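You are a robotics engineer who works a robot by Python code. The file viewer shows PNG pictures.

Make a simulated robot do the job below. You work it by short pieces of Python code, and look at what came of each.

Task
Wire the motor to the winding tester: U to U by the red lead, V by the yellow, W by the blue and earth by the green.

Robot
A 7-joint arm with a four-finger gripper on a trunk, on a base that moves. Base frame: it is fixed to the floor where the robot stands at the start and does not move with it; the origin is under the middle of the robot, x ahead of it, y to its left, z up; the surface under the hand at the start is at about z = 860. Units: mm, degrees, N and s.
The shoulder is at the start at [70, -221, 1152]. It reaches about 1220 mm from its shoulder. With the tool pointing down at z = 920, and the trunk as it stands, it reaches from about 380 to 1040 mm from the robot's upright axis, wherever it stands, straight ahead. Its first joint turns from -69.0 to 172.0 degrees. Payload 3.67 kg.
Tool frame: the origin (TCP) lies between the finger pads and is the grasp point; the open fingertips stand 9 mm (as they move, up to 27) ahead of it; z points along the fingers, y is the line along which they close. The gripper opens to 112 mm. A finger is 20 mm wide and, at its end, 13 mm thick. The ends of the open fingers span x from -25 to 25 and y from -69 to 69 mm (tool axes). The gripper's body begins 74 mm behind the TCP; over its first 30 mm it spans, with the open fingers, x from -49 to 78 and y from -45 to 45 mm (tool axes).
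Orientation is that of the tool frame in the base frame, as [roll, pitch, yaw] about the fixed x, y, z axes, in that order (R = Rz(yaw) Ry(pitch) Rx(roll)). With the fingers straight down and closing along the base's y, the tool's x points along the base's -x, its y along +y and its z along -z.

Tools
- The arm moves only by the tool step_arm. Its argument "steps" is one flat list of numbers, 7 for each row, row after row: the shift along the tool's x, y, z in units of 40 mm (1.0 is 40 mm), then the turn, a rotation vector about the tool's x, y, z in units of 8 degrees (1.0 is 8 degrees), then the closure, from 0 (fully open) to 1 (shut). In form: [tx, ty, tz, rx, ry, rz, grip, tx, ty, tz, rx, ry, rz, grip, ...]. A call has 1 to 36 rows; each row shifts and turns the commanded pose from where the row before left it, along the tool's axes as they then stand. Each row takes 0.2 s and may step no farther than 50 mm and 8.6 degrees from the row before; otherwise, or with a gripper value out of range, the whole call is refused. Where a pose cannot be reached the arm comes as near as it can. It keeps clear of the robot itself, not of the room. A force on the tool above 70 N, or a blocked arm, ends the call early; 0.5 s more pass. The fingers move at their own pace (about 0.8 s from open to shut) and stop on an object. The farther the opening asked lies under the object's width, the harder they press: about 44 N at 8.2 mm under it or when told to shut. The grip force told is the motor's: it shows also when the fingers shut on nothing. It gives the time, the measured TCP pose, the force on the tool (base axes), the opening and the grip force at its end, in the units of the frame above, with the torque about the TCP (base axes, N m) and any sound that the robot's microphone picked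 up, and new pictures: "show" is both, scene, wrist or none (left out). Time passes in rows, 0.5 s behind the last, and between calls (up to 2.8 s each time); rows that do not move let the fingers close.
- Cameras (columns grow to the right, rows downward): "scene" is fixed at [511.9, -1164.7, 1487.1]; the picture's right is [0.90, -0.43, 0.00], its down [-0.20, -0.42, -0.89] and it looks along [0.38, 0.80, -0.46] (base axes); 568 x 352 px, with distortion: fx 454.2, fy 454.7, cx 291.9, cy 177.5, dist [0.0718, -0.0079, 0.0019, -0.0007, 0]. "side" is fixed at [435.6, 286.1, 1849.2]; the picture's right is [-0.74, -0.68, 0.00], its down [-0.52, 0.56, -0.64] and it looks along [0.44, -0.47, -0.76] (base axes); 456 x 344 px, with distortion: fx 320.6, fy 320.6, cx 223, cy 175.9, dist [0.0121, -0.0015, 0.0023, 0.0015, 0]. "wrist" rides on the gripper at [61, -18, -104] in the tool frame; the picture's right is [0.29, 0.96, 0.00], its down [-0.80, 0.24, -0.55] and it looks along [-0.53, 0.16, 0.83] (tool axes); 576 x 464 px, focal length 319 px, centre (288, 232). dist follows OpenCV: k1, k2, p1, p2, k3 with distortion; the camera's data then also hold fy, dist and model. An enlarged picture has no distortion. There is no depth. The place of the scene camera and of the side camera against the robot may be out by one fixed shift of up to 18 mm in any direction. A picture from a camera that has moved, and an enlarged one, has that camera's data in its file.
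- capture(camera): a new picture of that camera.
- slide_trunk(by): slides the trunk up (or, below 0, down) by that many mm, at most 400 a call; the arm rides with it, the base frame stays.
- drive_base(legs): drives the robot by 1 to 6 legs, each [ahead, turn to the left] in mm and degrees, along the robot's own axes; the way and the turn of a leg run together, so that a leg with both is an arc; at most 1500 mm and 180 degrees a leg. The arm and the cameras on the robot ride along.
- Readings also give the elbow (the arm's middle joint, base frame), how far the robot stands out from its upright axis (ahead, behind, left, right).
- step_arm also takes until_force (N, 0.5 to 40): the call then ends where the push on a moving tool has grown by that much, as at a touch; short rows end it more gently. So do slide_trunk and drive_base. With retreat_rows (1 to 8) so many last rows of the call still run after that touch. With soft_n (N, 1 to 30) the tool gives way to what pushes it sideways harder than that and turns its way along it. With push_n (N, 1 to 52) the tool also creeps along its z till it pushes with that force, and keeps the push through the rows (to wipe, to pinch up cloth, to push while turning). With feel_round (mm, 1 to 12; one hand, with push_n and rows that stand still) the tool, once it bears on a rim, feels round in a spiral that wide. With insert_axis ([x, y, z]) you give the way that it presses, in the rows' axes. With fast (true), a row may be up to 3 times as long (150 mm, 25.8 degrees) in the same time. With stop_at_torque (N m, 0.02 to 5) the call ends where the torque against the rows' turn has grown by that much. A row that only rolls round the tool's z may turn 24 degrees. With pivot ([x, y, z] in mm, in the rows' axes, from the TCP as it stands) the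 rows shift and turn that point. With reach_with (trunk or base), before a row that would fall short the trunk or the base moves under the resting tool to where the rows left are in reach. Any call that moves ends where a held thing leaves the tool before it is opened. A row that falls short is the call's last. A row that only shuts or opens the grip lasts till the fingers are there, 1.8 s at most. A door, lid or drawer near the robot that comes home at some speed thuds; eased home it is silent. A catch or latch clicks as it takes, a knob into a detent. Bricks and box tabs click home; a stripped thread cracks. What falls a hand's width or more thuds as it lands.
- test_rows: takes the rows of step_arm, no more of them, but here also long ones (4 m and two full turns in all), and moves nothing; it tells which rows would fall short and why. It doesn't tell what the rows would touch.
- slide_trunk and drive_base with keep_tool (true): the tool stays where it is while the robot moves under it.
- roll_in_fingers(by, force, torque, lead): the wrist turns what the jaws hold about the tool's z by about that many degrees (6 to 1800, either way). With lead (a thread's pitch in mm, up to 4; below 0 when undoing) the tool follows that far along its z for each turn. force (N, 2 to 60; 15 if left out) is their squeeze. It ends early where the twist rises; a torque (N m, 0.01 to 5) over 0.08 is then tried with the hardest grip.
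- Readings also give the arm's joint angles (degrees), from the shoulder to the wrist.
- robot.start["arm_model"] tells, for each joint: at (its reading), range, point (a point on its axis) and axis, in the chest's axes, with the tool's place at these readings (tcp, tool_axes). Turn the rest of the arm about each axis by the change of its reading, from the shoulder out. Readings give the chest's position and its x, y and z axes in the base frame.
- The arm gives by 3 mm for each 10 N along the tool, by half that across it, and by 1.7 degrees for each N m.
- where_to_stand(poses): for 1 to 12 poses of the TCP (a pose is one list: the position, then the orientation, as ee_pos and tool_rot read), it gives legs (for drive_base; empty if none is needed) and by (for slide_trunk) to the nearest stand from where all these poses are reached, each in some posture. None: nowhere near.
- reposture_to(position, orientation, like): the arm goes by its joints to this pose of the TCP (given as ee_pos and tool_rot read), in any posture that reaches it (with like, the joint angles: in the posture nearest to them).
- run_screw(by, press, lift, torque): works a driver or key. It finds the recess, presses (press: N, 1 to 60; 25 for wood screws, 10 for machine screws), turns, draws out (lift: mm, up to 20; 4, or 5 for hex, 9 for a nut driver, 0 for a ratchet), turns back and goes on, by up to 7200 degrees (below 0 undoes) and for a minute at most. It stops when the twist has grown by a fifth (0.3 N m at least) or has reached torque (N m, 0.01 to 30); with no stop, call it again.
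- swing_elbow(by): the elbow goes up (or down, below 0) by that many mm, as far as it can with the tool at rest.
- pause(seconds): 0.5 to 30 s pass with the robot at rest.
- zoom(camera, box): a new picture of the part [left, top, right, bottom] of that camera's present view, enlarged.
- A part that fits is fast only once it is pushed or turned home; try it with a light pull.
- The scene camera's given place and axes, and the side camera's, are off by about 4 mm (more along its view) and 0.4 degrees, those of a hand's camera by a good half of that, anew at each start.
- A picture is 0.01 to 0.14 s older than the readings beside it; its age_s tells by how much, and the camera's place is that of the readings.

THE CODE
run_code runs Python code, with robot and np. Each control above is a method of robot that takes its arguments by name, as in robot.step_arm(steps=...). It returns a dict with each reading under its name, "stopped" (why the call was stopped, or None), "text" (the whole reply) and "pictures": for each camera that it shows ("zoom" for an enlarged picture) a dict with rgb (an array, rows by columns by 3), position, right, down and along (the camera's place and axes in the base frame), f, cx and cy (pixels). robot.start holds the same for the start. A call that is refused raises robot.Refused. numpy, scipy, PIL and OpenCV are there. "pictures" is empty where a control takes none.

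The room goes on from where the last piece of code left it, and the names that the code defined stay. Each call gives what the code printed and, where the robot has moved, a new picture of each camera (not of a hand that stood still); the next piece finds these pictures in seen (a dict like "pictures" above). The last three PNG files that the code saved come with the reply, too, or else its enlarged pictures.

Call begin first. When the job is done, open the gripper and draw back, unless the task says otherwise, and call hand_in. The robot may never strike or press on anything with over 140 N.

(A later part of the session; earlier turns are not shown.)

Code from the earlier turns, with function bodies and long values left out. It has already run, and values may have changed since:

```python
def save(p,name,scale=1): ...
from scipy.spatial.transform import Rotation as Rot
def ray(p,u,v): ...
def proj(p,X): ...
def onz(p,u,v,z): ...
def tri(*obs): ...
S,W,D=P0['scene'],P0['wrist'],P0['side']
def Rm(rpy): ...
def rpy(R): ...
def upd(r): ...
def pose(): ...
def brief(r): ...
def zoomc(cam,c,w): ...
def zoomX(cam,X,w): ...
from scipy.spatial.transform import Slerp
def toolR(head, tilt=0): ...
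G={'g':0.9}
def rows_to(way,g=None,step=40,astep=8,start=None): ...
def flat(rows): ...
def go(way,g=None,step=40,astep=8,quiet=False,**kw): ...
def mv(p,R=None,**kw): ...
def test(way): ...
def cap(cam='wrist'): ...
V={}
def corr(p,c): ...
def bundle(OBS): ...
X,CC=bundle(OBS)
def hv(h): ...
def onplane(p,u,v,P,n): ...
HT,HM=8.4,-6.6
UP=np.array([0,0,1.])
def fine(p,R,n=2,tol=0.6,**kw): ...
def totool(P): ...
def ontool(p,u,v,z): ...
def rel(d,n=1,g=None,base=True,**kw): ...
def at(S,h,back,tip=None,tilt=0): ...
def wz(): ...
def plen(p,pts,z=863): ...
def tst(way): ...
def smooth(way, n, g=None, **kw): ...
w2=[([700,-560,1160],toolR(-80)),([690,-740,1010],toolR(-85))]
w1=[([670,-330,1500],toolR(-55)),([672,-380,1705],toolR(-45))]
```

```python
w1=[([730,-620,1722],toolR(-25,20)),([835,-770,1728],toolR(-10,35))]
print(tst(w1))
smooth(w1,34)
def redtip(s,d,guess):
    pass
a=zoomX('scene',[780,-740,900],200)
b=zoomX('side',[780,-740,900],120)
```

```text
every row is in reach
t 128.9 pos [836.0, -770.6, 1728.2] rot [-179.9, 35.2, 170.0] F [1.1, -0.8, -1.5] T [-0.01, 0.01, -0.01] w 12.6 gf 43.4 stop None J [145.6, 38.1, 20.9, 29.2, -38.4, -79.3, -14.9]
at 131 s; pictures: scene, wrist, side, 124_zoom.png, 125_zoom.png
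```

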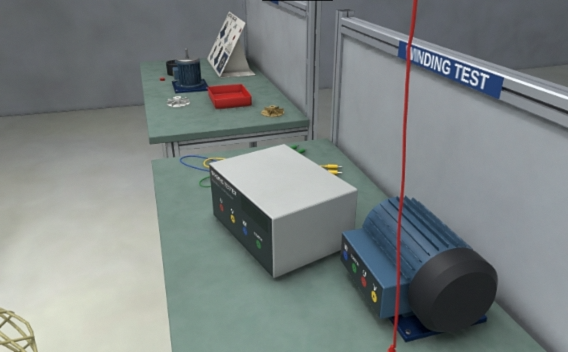

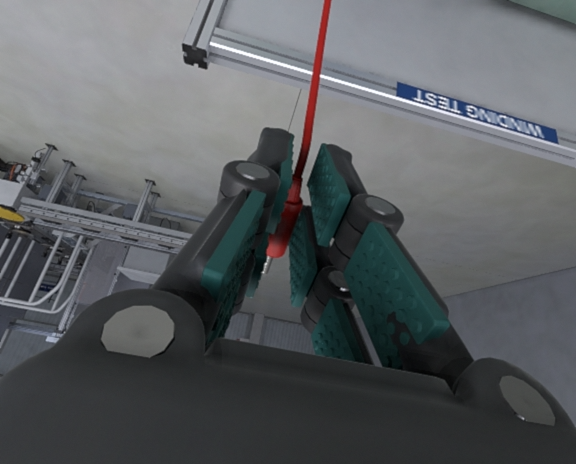

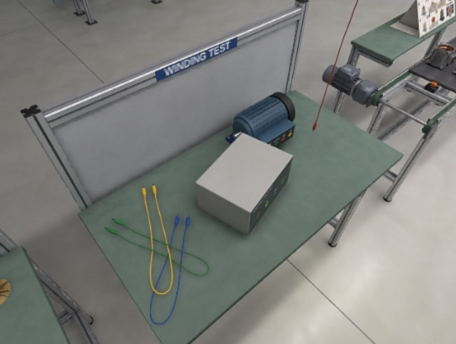

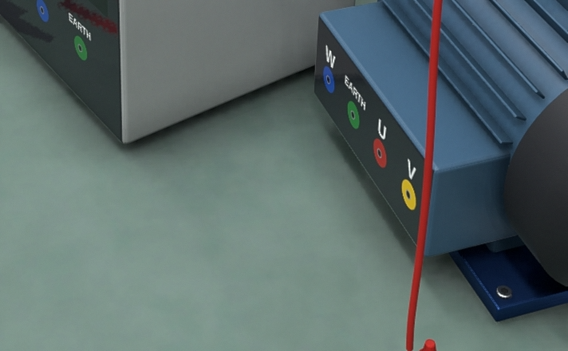

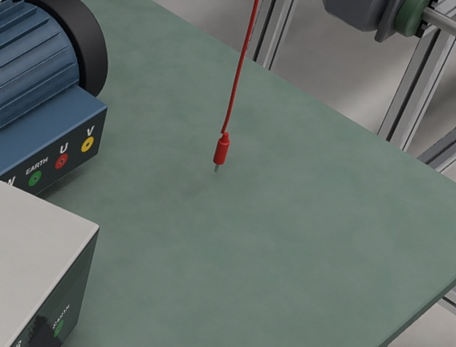

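```python
def sidez(X,w=120,name=None):
    z=zoomX('side',X,w)
    return z
smooth([([830,-765,1675],None)],15);b1=sidez([760,-740,900])
smooth([([790,-720,1630],None)],15);b2=sidez([760,-740,900])
smooth([([750,-680,1570],None)],15);b3=sidez([760,-740,900])
```

```text
t 137.5 pos [830.2, -765.5, 1675.9] rot [-179.9, 35.2, 170.4] F [-0.4, 0.8, -1.5] T [0.01, 0.04, 0.01] w 12.6 gf 43.6 stop None J [151.8, 42.9, 18.9, 44.8, -43.1, -71.6, -9.5]
t 140.7 pos [790.4, -719.7, 1629.7] rot [-179.9, 35.2, 170.2] F [0.4, 0.1, 0.0] T [0.01, -0.04, -0.02] w 12.6 gf 44.1 stop None J [164.1, 46.2, 11.8, 66.1, -48.4, -63.6, 0.3]
t 145.5 pos [747.7, -679.1, 1568.8] rot [180.0, 35.2, 170.2] F [0.0, 0.7, -0.5] T [-0.01, -0.01, -0.05] w 12.6 gf 43.6 stop None J [169.1, 59.9, 22.5, 83.1, -70.4, -68.0, 15.7]
at 145 s; pictures: scene, wrist, side, 128_zoom.png, 130_zoom.png, 132_zoom.png
```

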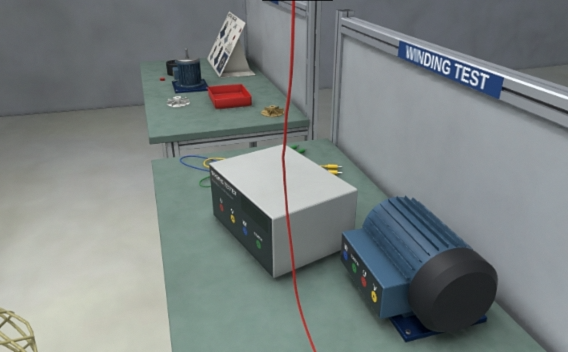

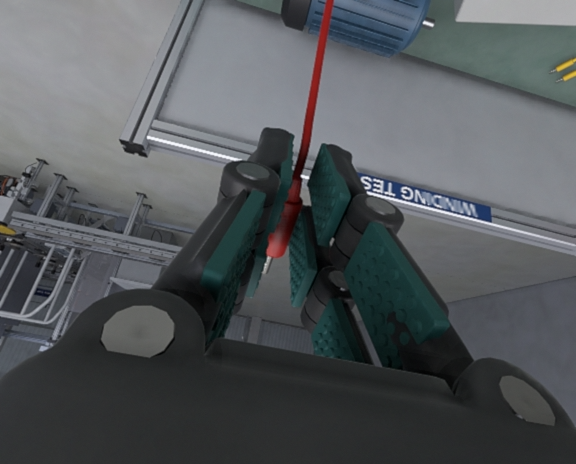

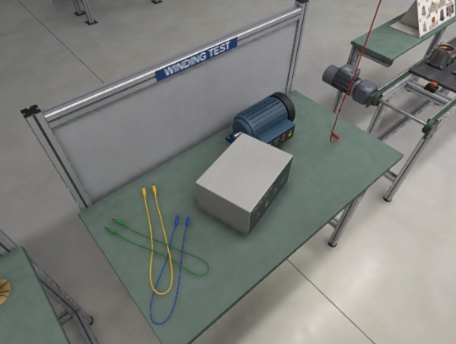

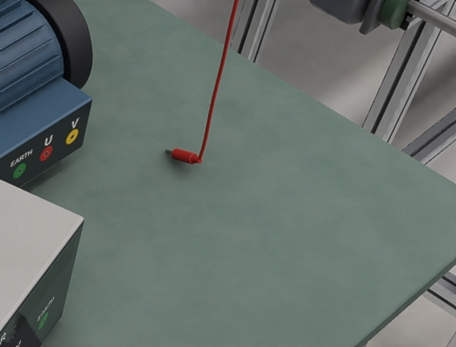

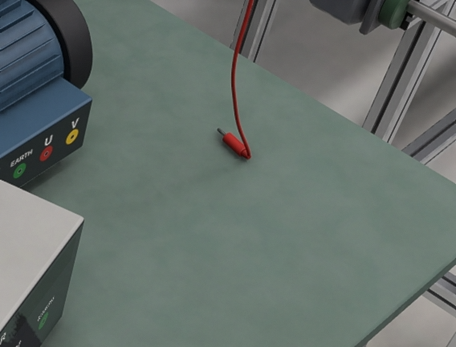

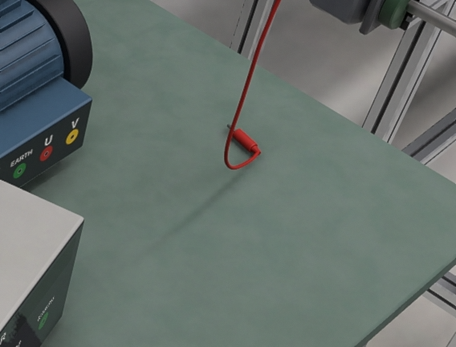

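```python
w1=[([900,-660,1470],toolR(0,20)),([915,-610,1370],toolR(5,10))]
print(tst(w1))
smooth(w1,25);b1=sidez([740,-640,900],150)
w1=[([840,-540,1260],toolR(15,5)),([750,-440,1170],toolR(25,0))]
print(tst(w1))
smooth(w1,25);b2=sidez([740,-640,900],150)
```

```text
every row is in reach
t 151.5 pos [917.1, -609.9, 1370.1] rot [-180.0, 9.8, -174.9] F [0.0, 0.2, -1.7] T [0.0, -0.02, -0.04] w 12.6 gf 43.4 stop None J [127.9, 43.1, 36.5, 54.5, -52.7, -77.2, -7.7]
every row is in reach
t 157.5 pos [748.8, -439.8, 1169.8] rot [179.8, 0.2, -155.0] F [0.0, -0.6, 0.1] T [-0.03, -0.04, 0.01] w 12.6 gf 43.5 stop None J [133.4, 50.6, 29.4, 97.8, -64.8, -64.4, 2.2]
at 158 s; pictures: scene, wrist, side, 136_zoom.png, 139_zoom.png
```

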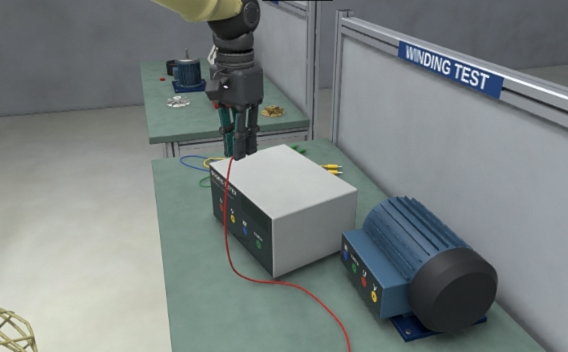

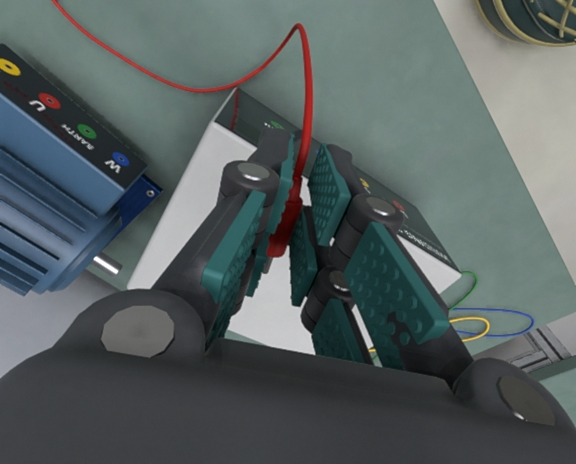

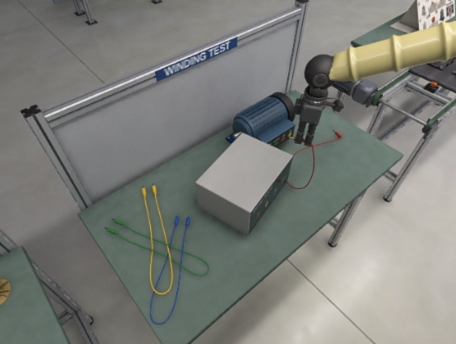

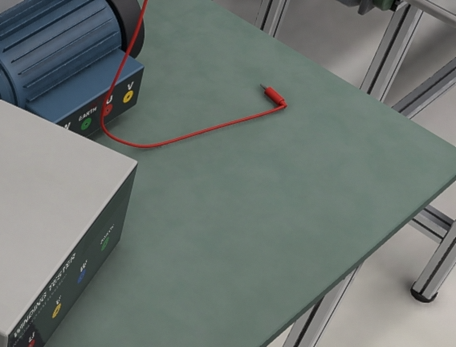

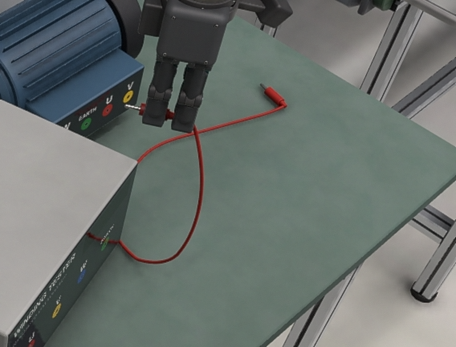

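```python
p1,R1=at(X['tU'],HT,30)
w1=[([690,-300,1060],toolR(15)),(p1+UP*25,R1),(p1,R1)]
print(tst(w1))
smooth(w1,25)
r=fine(*at(X['tU'],HT,12));print(r['elbow'])
w=wz()
a=zoomX('scene',X['tU']-hv(HT)*20+UP*45,140)
b=zoomX('side',X['tU']-hv(HT)*20+UP*30,76)
```

```text
every row is in reach
t 162.8 pos [679.2, -259.6, 944.1] rot [-180.0, -0.2, -171.7] F [0.3, 0.7, -0.7] T [0.02, 0.02, -0.02] w 12.6 gf 44.1 stop None J [115.7, 33.8, 26.5, 108.5, -79.0, -39.1, 48.7]
t 165.3 pos [697.0, -256.5, 944.8] rot [-179.6, 0.1, -171.3] F [-0.5, -0.2, -0.2] T [-0.02, -0.01, -0.03] w 12.6 gf 43.7 stop None J [114.8, 33.3, 27.9, 106.1, -77.7, -40.4, 46.7]
[487.9, -492.3, 1527.9]
at 165 s; pictures: scene, wrist, side, 146_zoom.png, 147_zoom.png, 148_zoom.png
```

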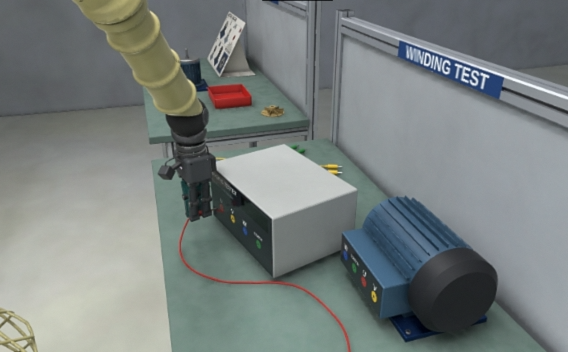

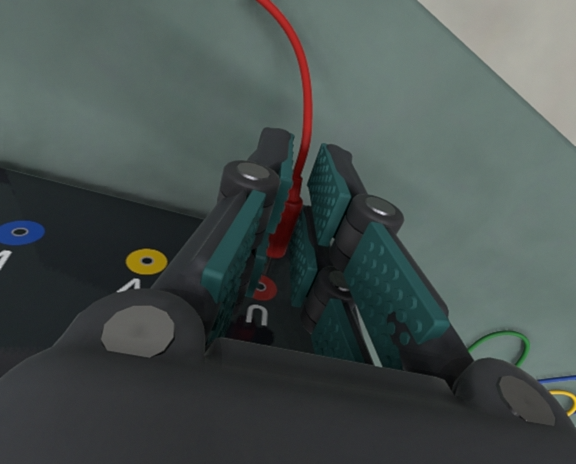

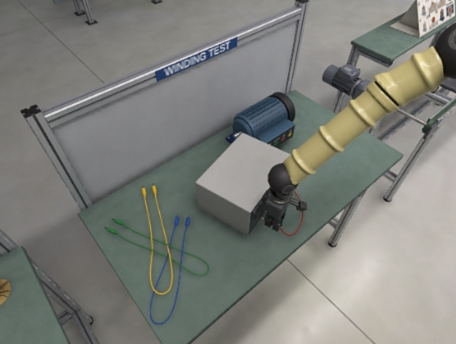

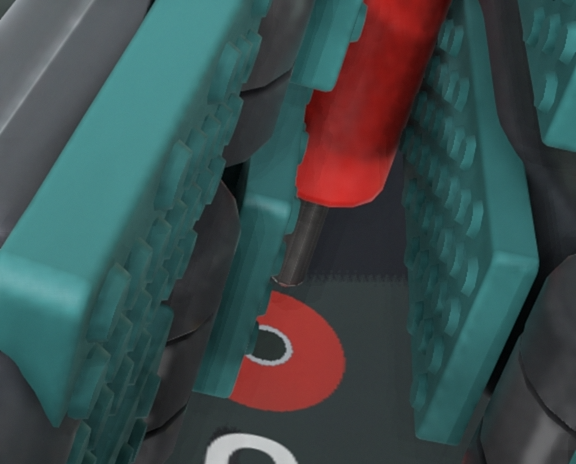

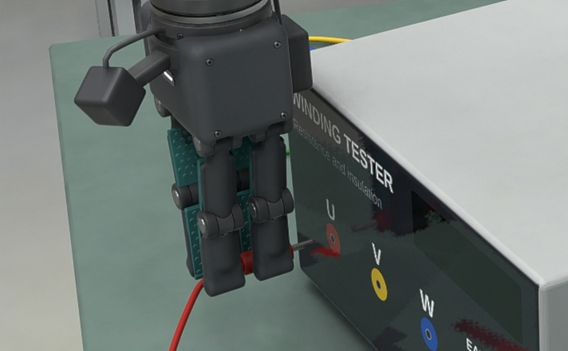

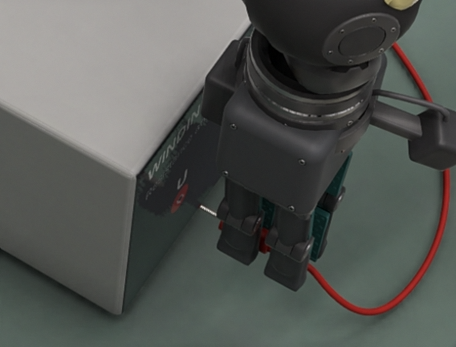

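```python
def shifted(p,uv,Xs):
    o,d=ray(p,*uv);q=dict(p);q['position']=Xs-d*((Xs-o)@d);return q
def offs(Xs,h,*obs):
    T,res=tri(*[(shifted(p,s,Xs),*t) for p,s,t in obs])
    d=Xs-T;print('ahead,left,up:',np.array([d@hv(h),d@hv(h+90),d[2]]),'res',res,'tip in tool',totool(T));return d
offs(X['tU'],HT,(a,(333,238),(312,242)),(b,(179,197),(200,207)),(w,(268,345),(288,277)))
offs(X['tU'],HT,(a,(333,238),(312,242)),(w,(268,345),(288,277)))
offs(X['tU'],HT,(a,(333,238),(312,242)),(b,(179,197),(200,207)))
qa=shifted(a,(333,238),X['tU']);p,R=pose()
for uv in [(290,128),(205,148),(312,80)]:print(totool(onplane(qa,*uv,p+R[:,1]*(-45 if uv[0]<300 else -20),R[:,1])))
a=zoomX('scene',X['tU'],48);save(a,'a.png',1.5)
b=zoomX('side',X['tU'],48);save(b,'b.png',1.5)
```

```text
ahead,left,up: [13.2  0.3 -2.1] res [0.2 0.8 1. ] tip in tool [-44.9  -0.5  19.6]
ahead,left,up: [13.4  1.  -2.8] res [0.5 0.5] tip in tool [-44.8  -1.1  18.9]
ahead,left,up: [13.5 -0.1 -1.7] res [0.2 0.2] tip in tool [-44.6  -0.1  20. ]
[-19.4 -45.  -81.8]
[ 28.4 -45.  -84.4]
[-45.3 -20.  -92.8]
at 165 s; pictures: a.png, b.png
```

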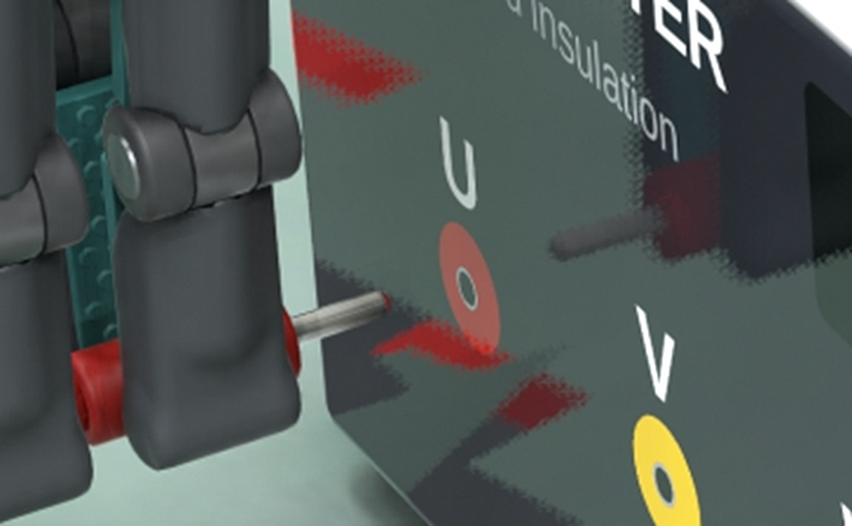

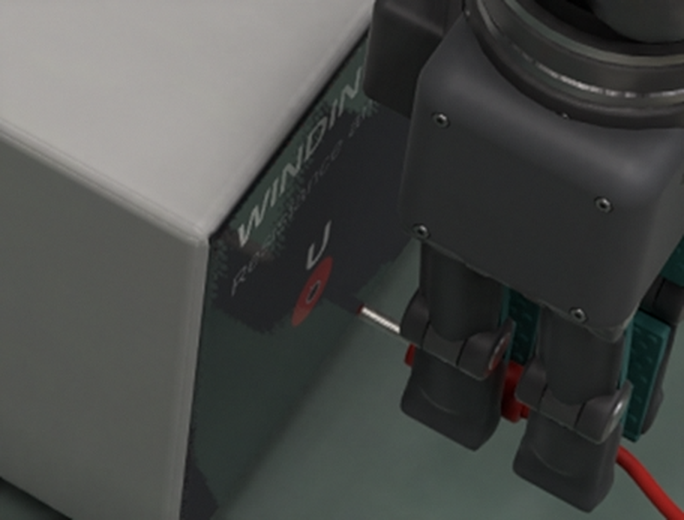

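```python
def nudge(h,ahead=0,left=0,up=0,n=2,**kw): return rel(hv(h)*ahead+hv(h+90)*left+UP*up,n=n,**kw)
nudge(HT,11,0,-1.9,n=4)
def look3(Xs):
    global a,b,w
    a=zoomX('scene',Xs,48);b=zoomX('side',Xs,40);w=robot.zoom(camera='wrist',box=[235,245,305,301])['pictures']['zoom']
look3(X['tU'])
```

```text
t 166.3 pos [707.2, -255.8, 942.5] rot [-179.7, 0.1, -171.2] F [-0.1, -0.1, 0.3] T [-0.02, 0.0, 0.0] w 12.6 gf 44.1 stop None J [114.0, 32.9, 28.4, 104.6, -76.7, -40.6, 45.5]
at 166 s; pictures: scene, wrist, side, 153_zoom.png, 154_zoom.png, 155_zoom.png
```

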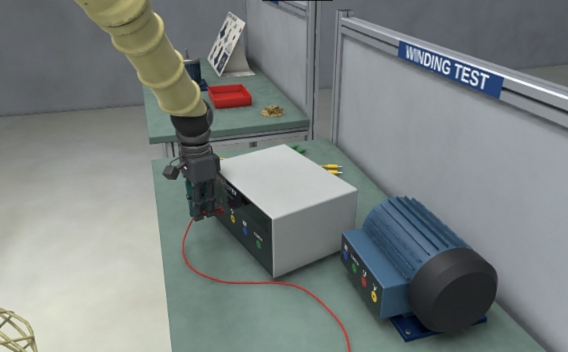

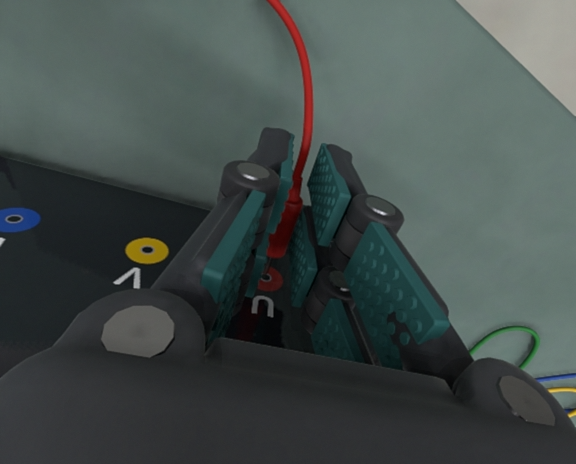

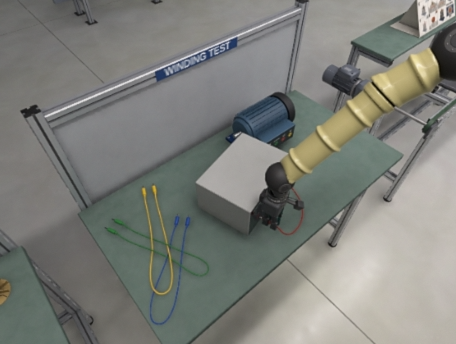

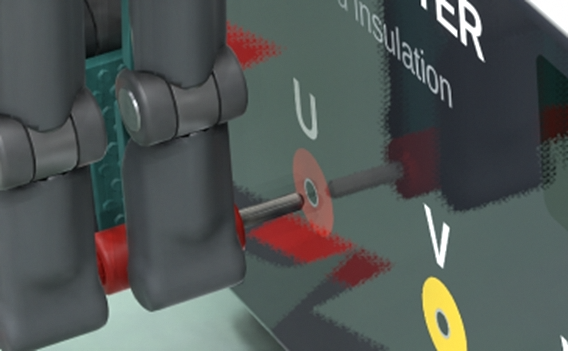

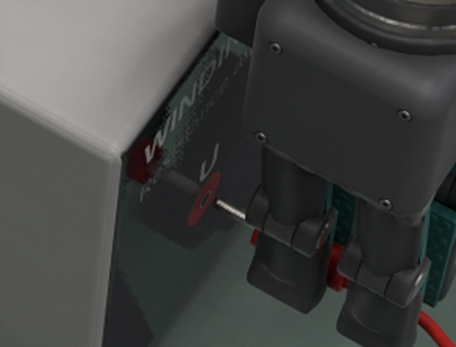

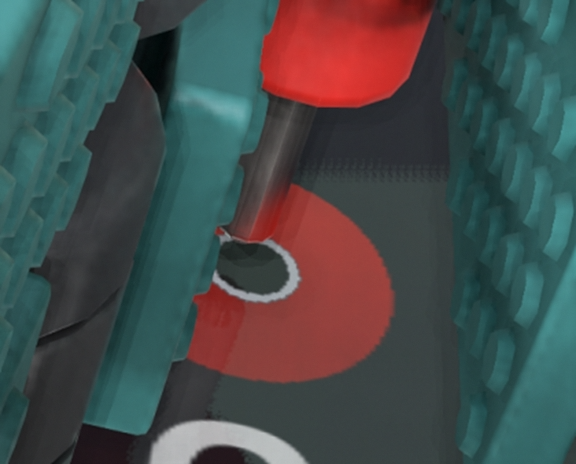

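```python
nudge(HT,0,0.6,0,n=1)
p_before=pose()[0]
r=nudge(HT,10,n=8,until_force=10);print(r['text'][-300:]);print('advance',(pose()[0]-p_before)@hv(HT))
look3(X['tU'])
```

```text
t 166.7 pos [707.4, -255.2, 943.7] rot [-179.7, 0.1, -171.2] F [-0.3, 1.1, -0.2] T [0.04, -0.01, -0.01] w 12.6 gf 43.6 stop None J [114.1, 32.9, 28.5, 104.6, -76.6, -40.6, 45.4]
t 168.6 pos [715.1, -252.0, 944.4] rot [-179.8, -0.1, -171.3] F [-4.1, 1.0, -1.2] T [0.03, 0.14, 0.05] w 12.6 gf 43.1 stop None J [113.5, 32.5, 29.0, 103.3, -75.3, -41.1, 44.3]
 1520.4]
joints allow a turn about the tool's z of: [230.0, -220.0]
trunk travel left (down, up): [-820.0, 20.0]
robot x, y, heading: [-2.2, 3.8, -0.4]
stands out: [784.0, 280.0, 300.0, 583.0]
chest position: [-0.0, -1.9, 1372.2]
chest axes: [[1.0, 0.0, 0.0], [0.0, 1.0, 0.0004], [0.0, -0.0004, 1.0]]
advance 8.08486265521477
at 169 s; pictures: scene, wrist, side, 159_zoom.png, 160_zoom.png, 161_zoom.png
```

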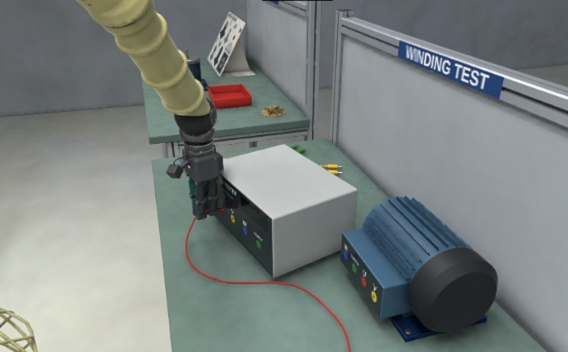

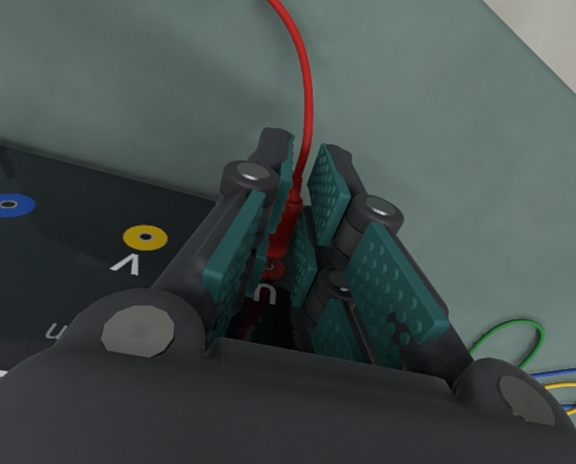

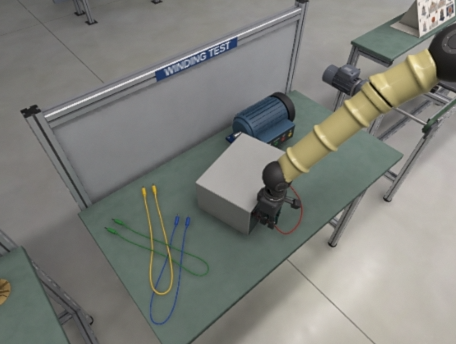

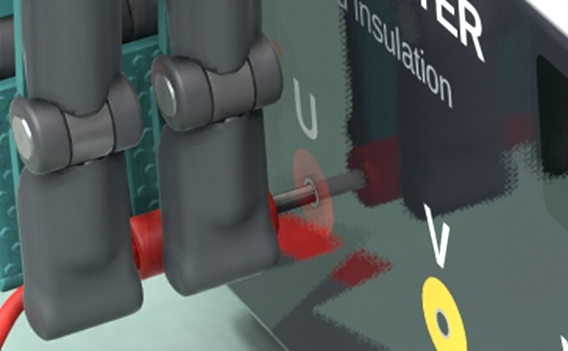

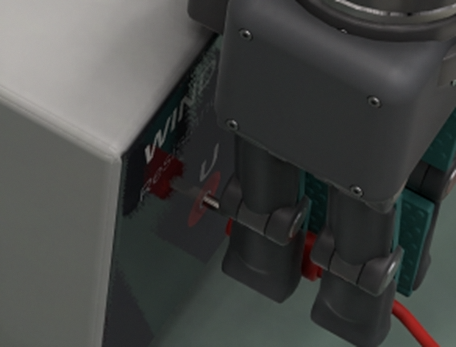

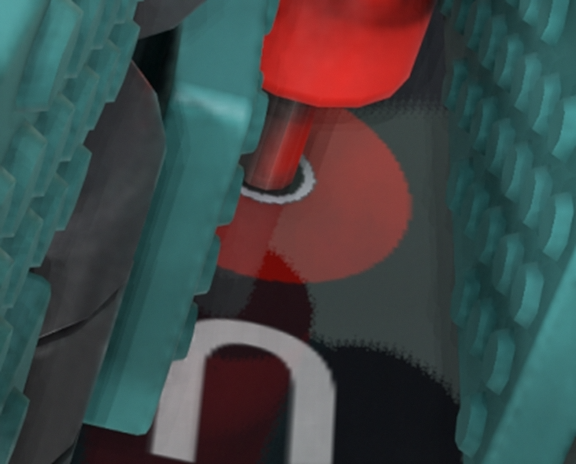

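```python
r=nudge(HT,7,n=6,until_force=14);print('advance',(pose()[0]-p_before)@hv(HT))
r=nudge(HT,7,n=9,until_force=12);print(r['text']);print('advance',(pose()[0]-p_before)@hv(HT))
look3(X['tU'])
```

```text
t 170.1 pos [720.7, -251.4, 944.0] rot [-179.8, -0.2, -171.4] F [-8.5, 2.0, -0.1] T [0.03, 0.1, 0.08] w 12.6 gf 44.3 stop None J [113.2, 32.2, 29.4, 102.3, -74.5, -41.5, 43.6]
advance 13.712437536944973
t 172.1 pos [725.3, -250.8, 943.8] rot [-179.7, -0.4, -171.2] F [-15.3, 3.4, 2.8] T [0.09, 0.17, 0.09] w 12.6 gf 43.7 stop None J [112.8, 32.0, 29.7, 101.4, -73.6, -41.9, 42.5]
t: 172.1
ee_pos: [725.3, -250.8, 943.8]
tool_rot: [-179.7, -0.4, -171.2]
wrist_force: [-15.3, 3.4, 2.8]
ft_torque: [0.09, 0.17, 0.09]
grip_width: 12.6
grasp_force: 43.7
joint angles: [112.8, 32.0, 29.7, 101.4, -73.6, -41.9, 42.5]
elbow: [500.0, -483.9, 1516.1]
joints allow a turn about the tool's z of: [230.0, -210.0]
trunk travel left (down, up): [-820.0, 20.0]
robot x, y, heading: [-2.2, 3.8, -0.4]
stands out: [796.0, 280.0, 300.0, 578.0]
chest position: [-0.7, -0.6, 1371.8]
chest axes: [[1.0, 0.0, 0.0009], [0.0, 1.0, 0.0002], [-0.0009, -0.0002, 1.0]]
heard: snap
advance 18.350740085712076
at 172 s; pictures: scene, wrist, side, 165_zoom.png, 166_zoom.png, 167_zoom.png
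```

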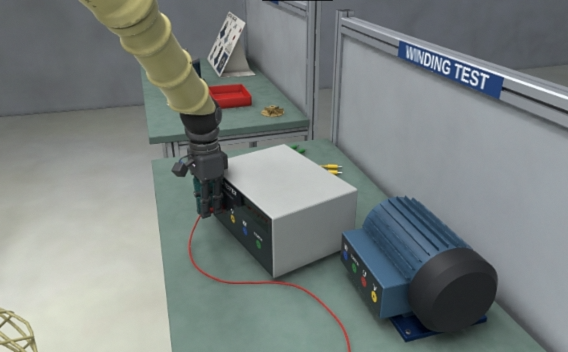

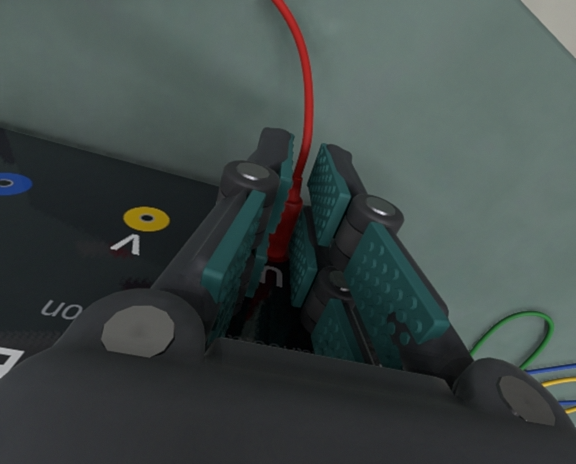

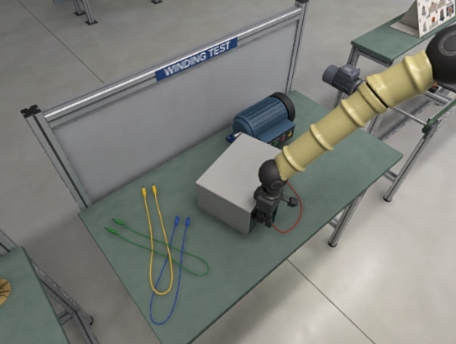

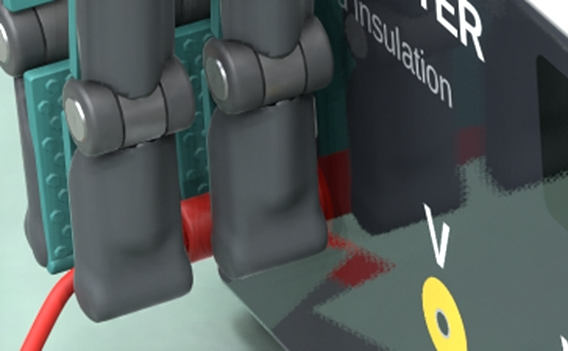

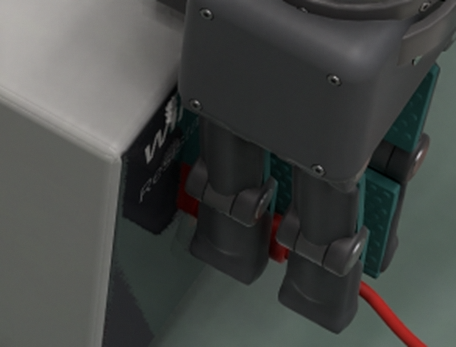

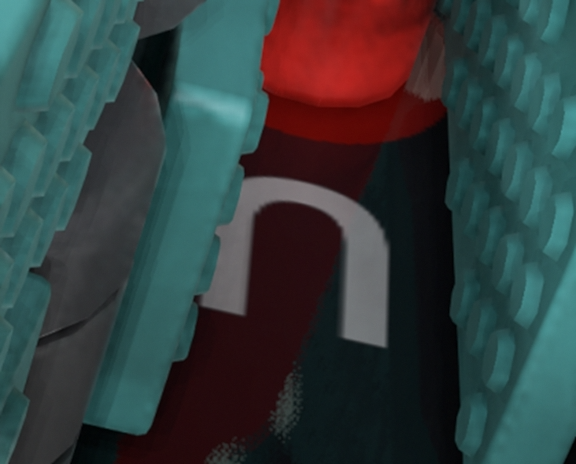

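```python
def fmean():
    r=upd(robot.pause(seconds=0.6));return np.array(r.get('mean force',r['wrist_force']))
def release(h,back=3.0):
    for i in range(6):
        f=fmean()@hv(h);print('axial',round(f,1),pose()[0])
        if f>1.5:break
        nudge(h,-min(2.0,max(0.6,(2.5-f)*0.17)),n=1)
    nudge(h,0.5,n=1)
    rel([0,0,0],g=0.78);rel([0,0,0],g=0.78)
    nudge(h,-5,0,3,n=2);nudge(h,-10,0,45,n=4)
release(HT)
look3(X['tU'])
```

```text
axial -14.5 [ 725.3 -250.8  943.8]
t 173.2 pos [725.2, -250.7, 943.7] rot [-179.8, -0.3, -171.4] F [-11.4, 0.9, 2.0] T [0.01, 0.16, 0.02] w 12.6 gf 43.7 stop None J [112.7, 32.5, 30.3, 101.6, -74.4, -42.4, 43.2]
axial -10.4 [ 725.2 -250.6  943.7]
t 174.3 pos [725.1, -250.7, 943.6] rot [-179.8, -0.2, -171.4] F [-2.1, 2.1, 0.1] T [0.04, 0.06, 0.06] w 12.6 gf 43.9 stop None J [112.8, 32.5, 30.2, 101.7, -74.6, -42.2, 43.4]
axial -3.0 [ 725.1 -250.7  943.6]
t 175.2 pos [725.1, -250.7, 943.6] rot [-179.9, 0.0, -171.5] F [-3.4, 0.6, 0.8] T [0.02, 0.02, 0.08] w 12.6 gf 44.3 stop None J [112.8, 32.5, 30.2, 101.8, -74.6, -42.1, 43.4]
axial -2.3 [ 725.1 -250.7  943.6]
t 176.3 pos [725.1, -250.6, 943.5] rot [-179.9, 0.1, -171.6] F [-0.6, 1.0, 0.7] T [0.04, 0.03, 0.01] w 12.6 gf 43.7 stop None J [112.9, 32.5, 30.1, 101.9, -74.8, -42.0, 43.7]
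axial -1.0 [ 725.1 -250.7  943.5]
t 177.1 pos [725.0, -250.6, 943.5] rot [-179.7, 0.1, -171.6] F [1.9, 0.7, 0.8] T [0.02, -0.05, 0.01] w 12.6 gf 43.8 stop None J [112.9, 32.5, 30.0, 102.0, -74.9, -41.9, 43.8]
axial 2.1 [ 725.  -250.6  943.4]
t 178.2 pos [725.0, -250.6, 943.5] rot [-179.7, 0.0, -171.6] F [0.0, 2.6, -1.1] T [0.07, 0.09, 0.04] w 12.6 gf 44.1 stop None J [112.9, 32.4, 30.0, 102.0, -74.9, -41.9, 43.8]
t 179.1 pos [724.7, -251.2, 943.8] rot [-179.8, 0.0, -171.5] F [-0.2, -0.7, -0.4] T [0.03, -0.02, -0.01] w 24.5 gf 0.1 stop None J [112.9, 32.5, 30.0, 102.0, -74.7, -41.9, 43.5]
t 179.4 pos [724.9, -251.2, 943.6] rot [-179.9, 0.0, -171.4] F [-0.4, 0.2, -0.1] T [-0.02, 0.03, 0.02] w 24.5 gf 0.1 stop None J [112.9, 32.5, 30.0, 102.0, -74.7, -41.9, 43.5]
t 180.2 pos [720.5, -252.2, 946.7] rot [-179.9, 0.1, -171.4] F [-1.1, 0.4, -0.5] T [0.0, 0.01, 0.03] w 24.5 gf 0.0 stop None J [113.5, 32.7, 29.6, 102.8, -75.0, -41.8, 44.0]
t 181.4 pos [708.4, -254.6, 991.5] rot [-179.9, 0.1, -171.4] F [-0.5, 0.5, 0.2] T [-0.01, 0.0, -0.02] w 24.5 gf 0.1 stop None J [118.1, 34.4, 29.5, 106.2, -73.9, -44.1, 43.9]
at 181 s; pictures: scene, wrist, side, 185_zoom.png, 186_zoom.png, 187_zoom.png
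```

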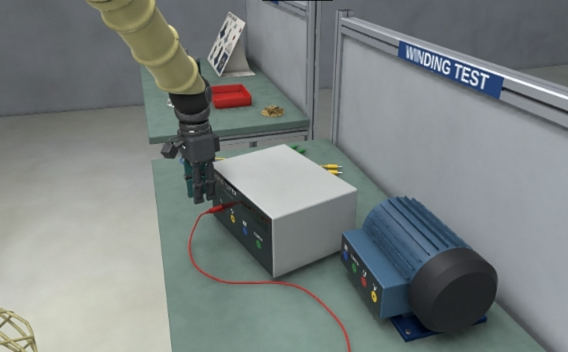

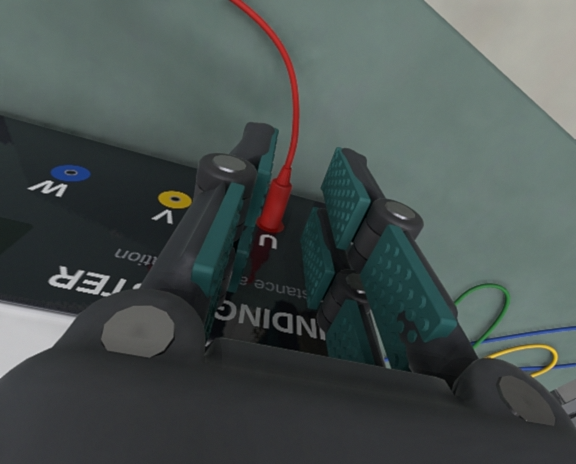

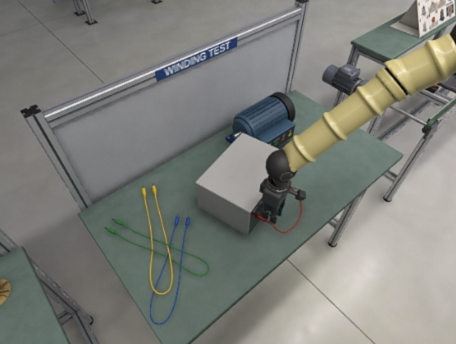

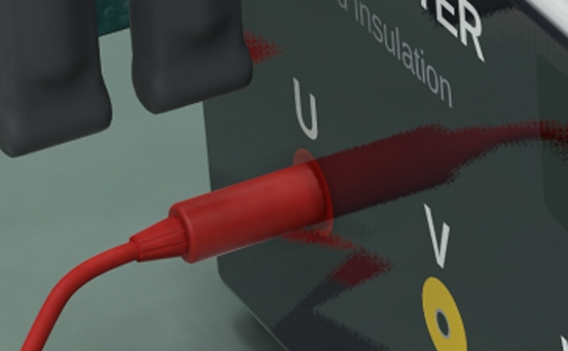

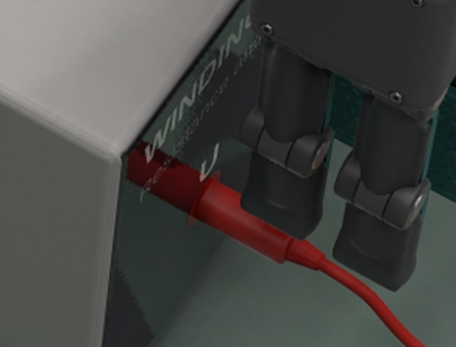

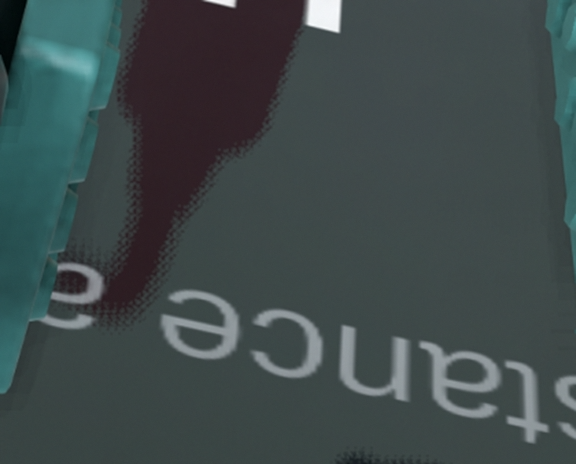

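```python
print(onz(seen['side'],335,135,867))
w1=[([680,-270,1050],None),([690,-600,1050],toolR(5)),([715,-825,960],toolR(0))]
print(tst(w1))
go(w1,g=0.55,step=30)
rel([0,0,0],n=2)
V['a']=cap();save(V['a'],'a.png',2)
```

```text
[ 790.1 -838.3  867. ]
every row is in reach
t 187.5 pos [716.1, -823.1, 964.2] rot [-179.9, -0.2, 180.0] F [-0.3, -0.5, -0.8] T [0.04, 0.04, -0.02] w 50.4 gf 0.1 stop None J [114.1, 61.5, 23.8, 65.0, -57.5, -56.9, -12.9]
t 188.9 pos [716.6, -826.4, 961.4] rot [-179.9, -0.3, 180.0] F [1.2, -0.2, -0.6] T [0.01, 0.04, 0.0] w 50.4 gf 0.1 stop None J [111.7, 61.4, 24.9, 62.3, -55.6, -57.2, -15.4]
at 189 s; pictures: scene, wrist, side, a.png
```

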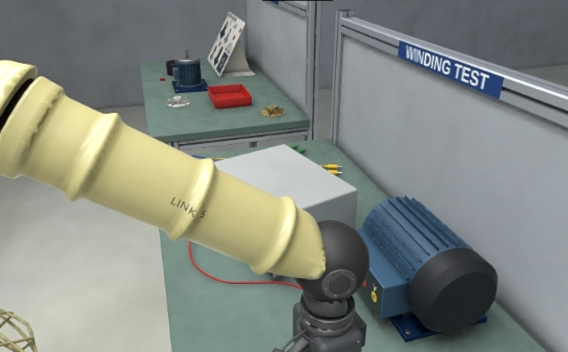

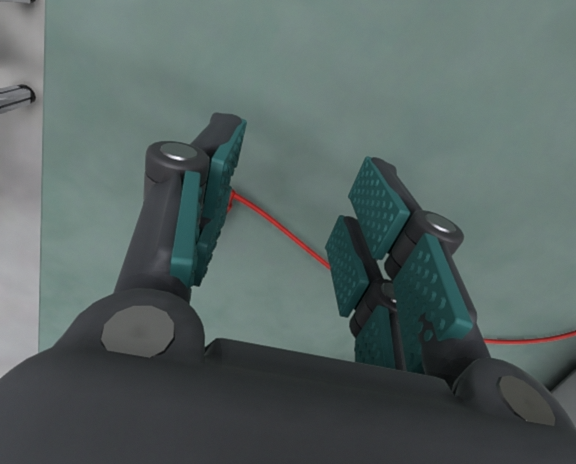

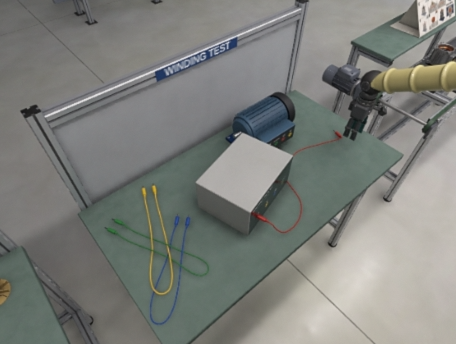

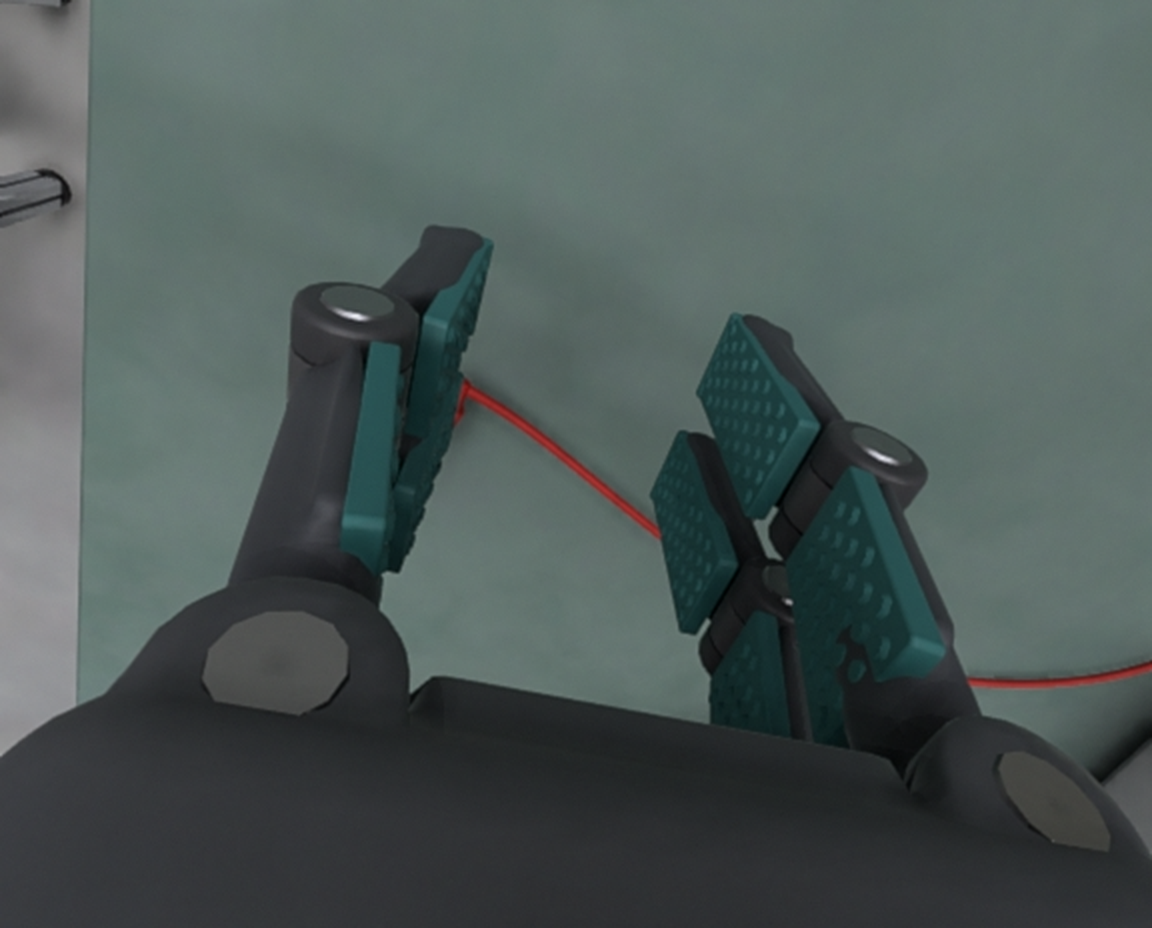

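```python
ZP=868.0
def tp(p,*uvs,z=None,s=2):
    q=corr(p,CC);return [onz(q,u/s,v/s,ZP if z is None else z) for u,v in uvs]
print(tp(V['a'],(467,385),(655,535)))
c=tp(V['a'],(467,385))[0]
fine(np.array([c[0]+5,c[1],925]),toolR(0),n=0);rel([0,0,0],n=2)
V['a']=cap();save(V['a'],'a.png',2)
```

```text
[array([ 760.7, -854.7,  868. ]), array([ 804.6, -769.2,  868. ])]
t 190.8 pos [764.9, -854.2, 924.9] rot [-179.8, 0.3, 180.0] F [0.4, -0.5, 0.0] T [-0.01, 0.0, -0.01] w 50.4 gf 0.1 stop None J [97.3, 54.7, 31.5, 44.8, -45.3, -59.0, -24.9]
t 191.9 pos [765.1, -854.5, 925.6] rot [-179.8, 0.2, 180.0] F [-0.5, 0.4, -0.4] T [0.02, 0.0, 0.0] w 50.4 gf 0.1 stop None J [96.5, 54.5, 31.9, 43.8, -44.8, -59.3, -25.5]
at 192 s; pictures: scene, wrist, side, a.png
```

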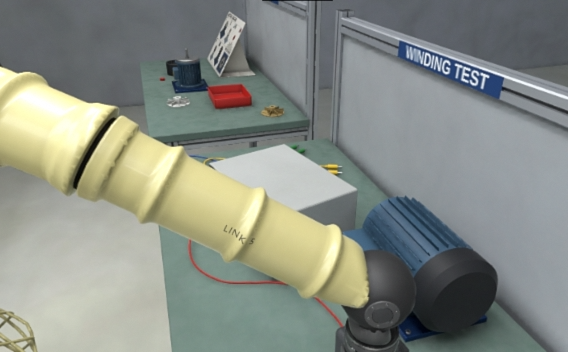

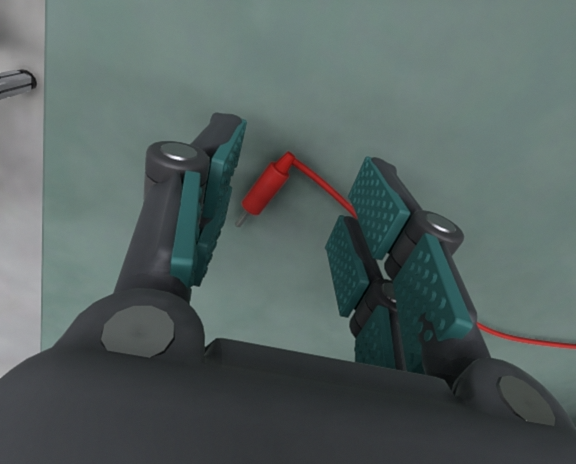

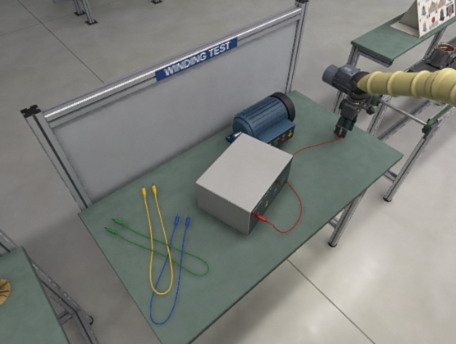

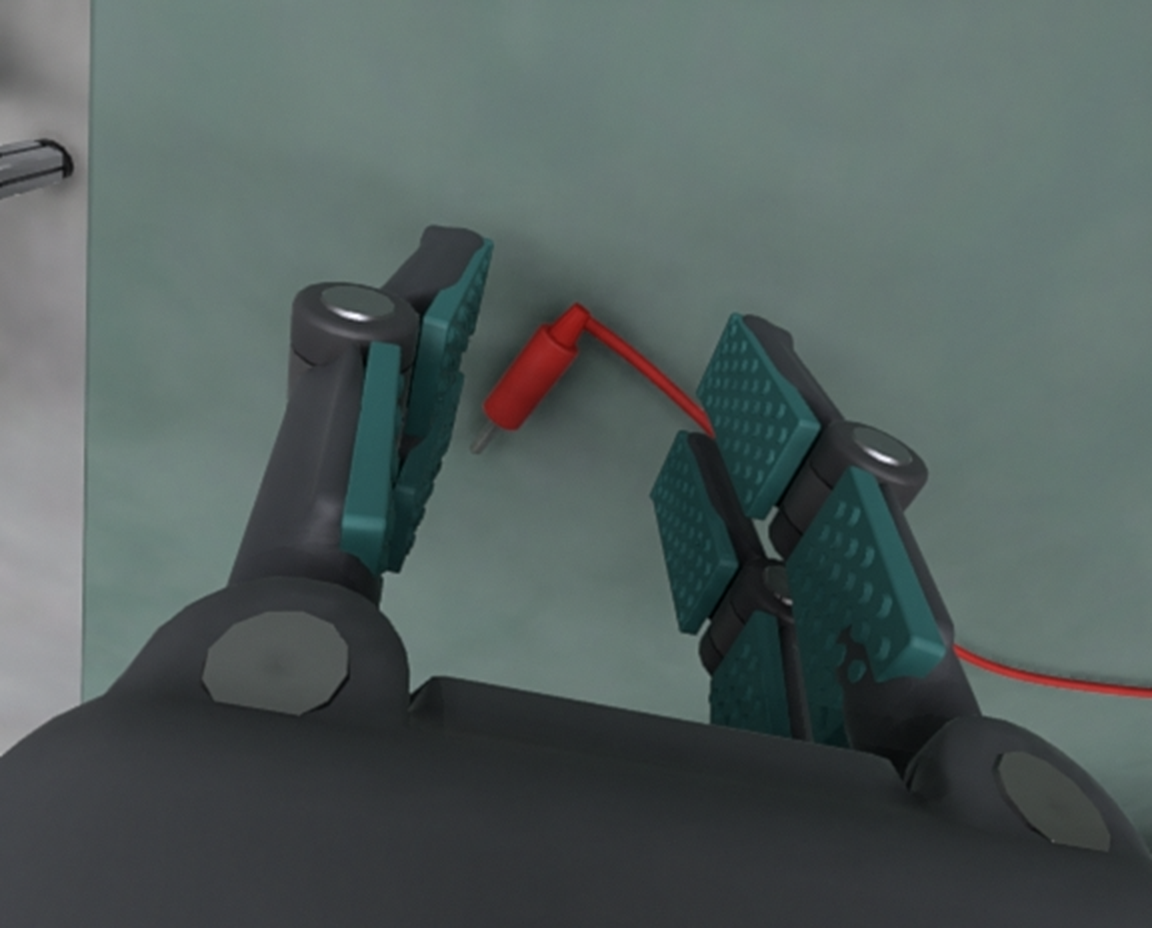

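```python
def plugpose(p,tipuv,coneuv,s=2,z=None):
    t,c=tp(p,tipuv,coneuv,s=s,z=z);d=t-c;h=np.degrees(np.arctan2(d[1],d[0]));m=(t+c)/2
    print('mid',m,'len',round(np.linalg.norm(d),1),'head',round(h,1));return m,h
m,h=plugpose(V['a'],(476,451),(581,309))
print(tp(V['a'],(600,327),(660,380),(708,428),z=863))
def hover(m,h,conex=9.0,z=903,g=0.76):
    pg=m+hv(h)*(conex-27.5);G['g']=g
    fine(np.array([pg[0],pg[1],z]),toolR(h),n=1,tol=1.0);rel([0,0,0],n=2)
    V['a']=cap();save(V['a']['rgb'][100:340,170:430],'a.png',4)
hover(m,h,conex=1.5)
```

```text
mid [ 785.9 -864.8  868. ] len 54.3 head -18.6
[array([ 765.3, -849.1,  863. ]), array([ 775.6, -827.6,  863. ]), array([ 786.5, -808. ,  863. ])]
t 193.9 pos [762.9, -856.3, 902.6] rot [-179.9, 0.0, 161.4] F [0.2, 0.1, -0.4] T [0.02, -0.05, -0.03] w 26.2 gf 0.1 stop None J [91.8, 53.7, 34.6, 41.1, -44.2, -58.6, -7.9]
t 194.4 pos [764.3, -855.9, 903.1] rot [-179.8, 0.0, 161.4] F [0.2, 0.0, -0.6] T [0.0, -0.02, 0.02] w 26.2 gf 0.0 stop None J [91.8, 53.7, 34.6, 41.0, -44.2, -58.7, -7.9]
at 194 s; pictures: scene, wrist, side, a.png
```

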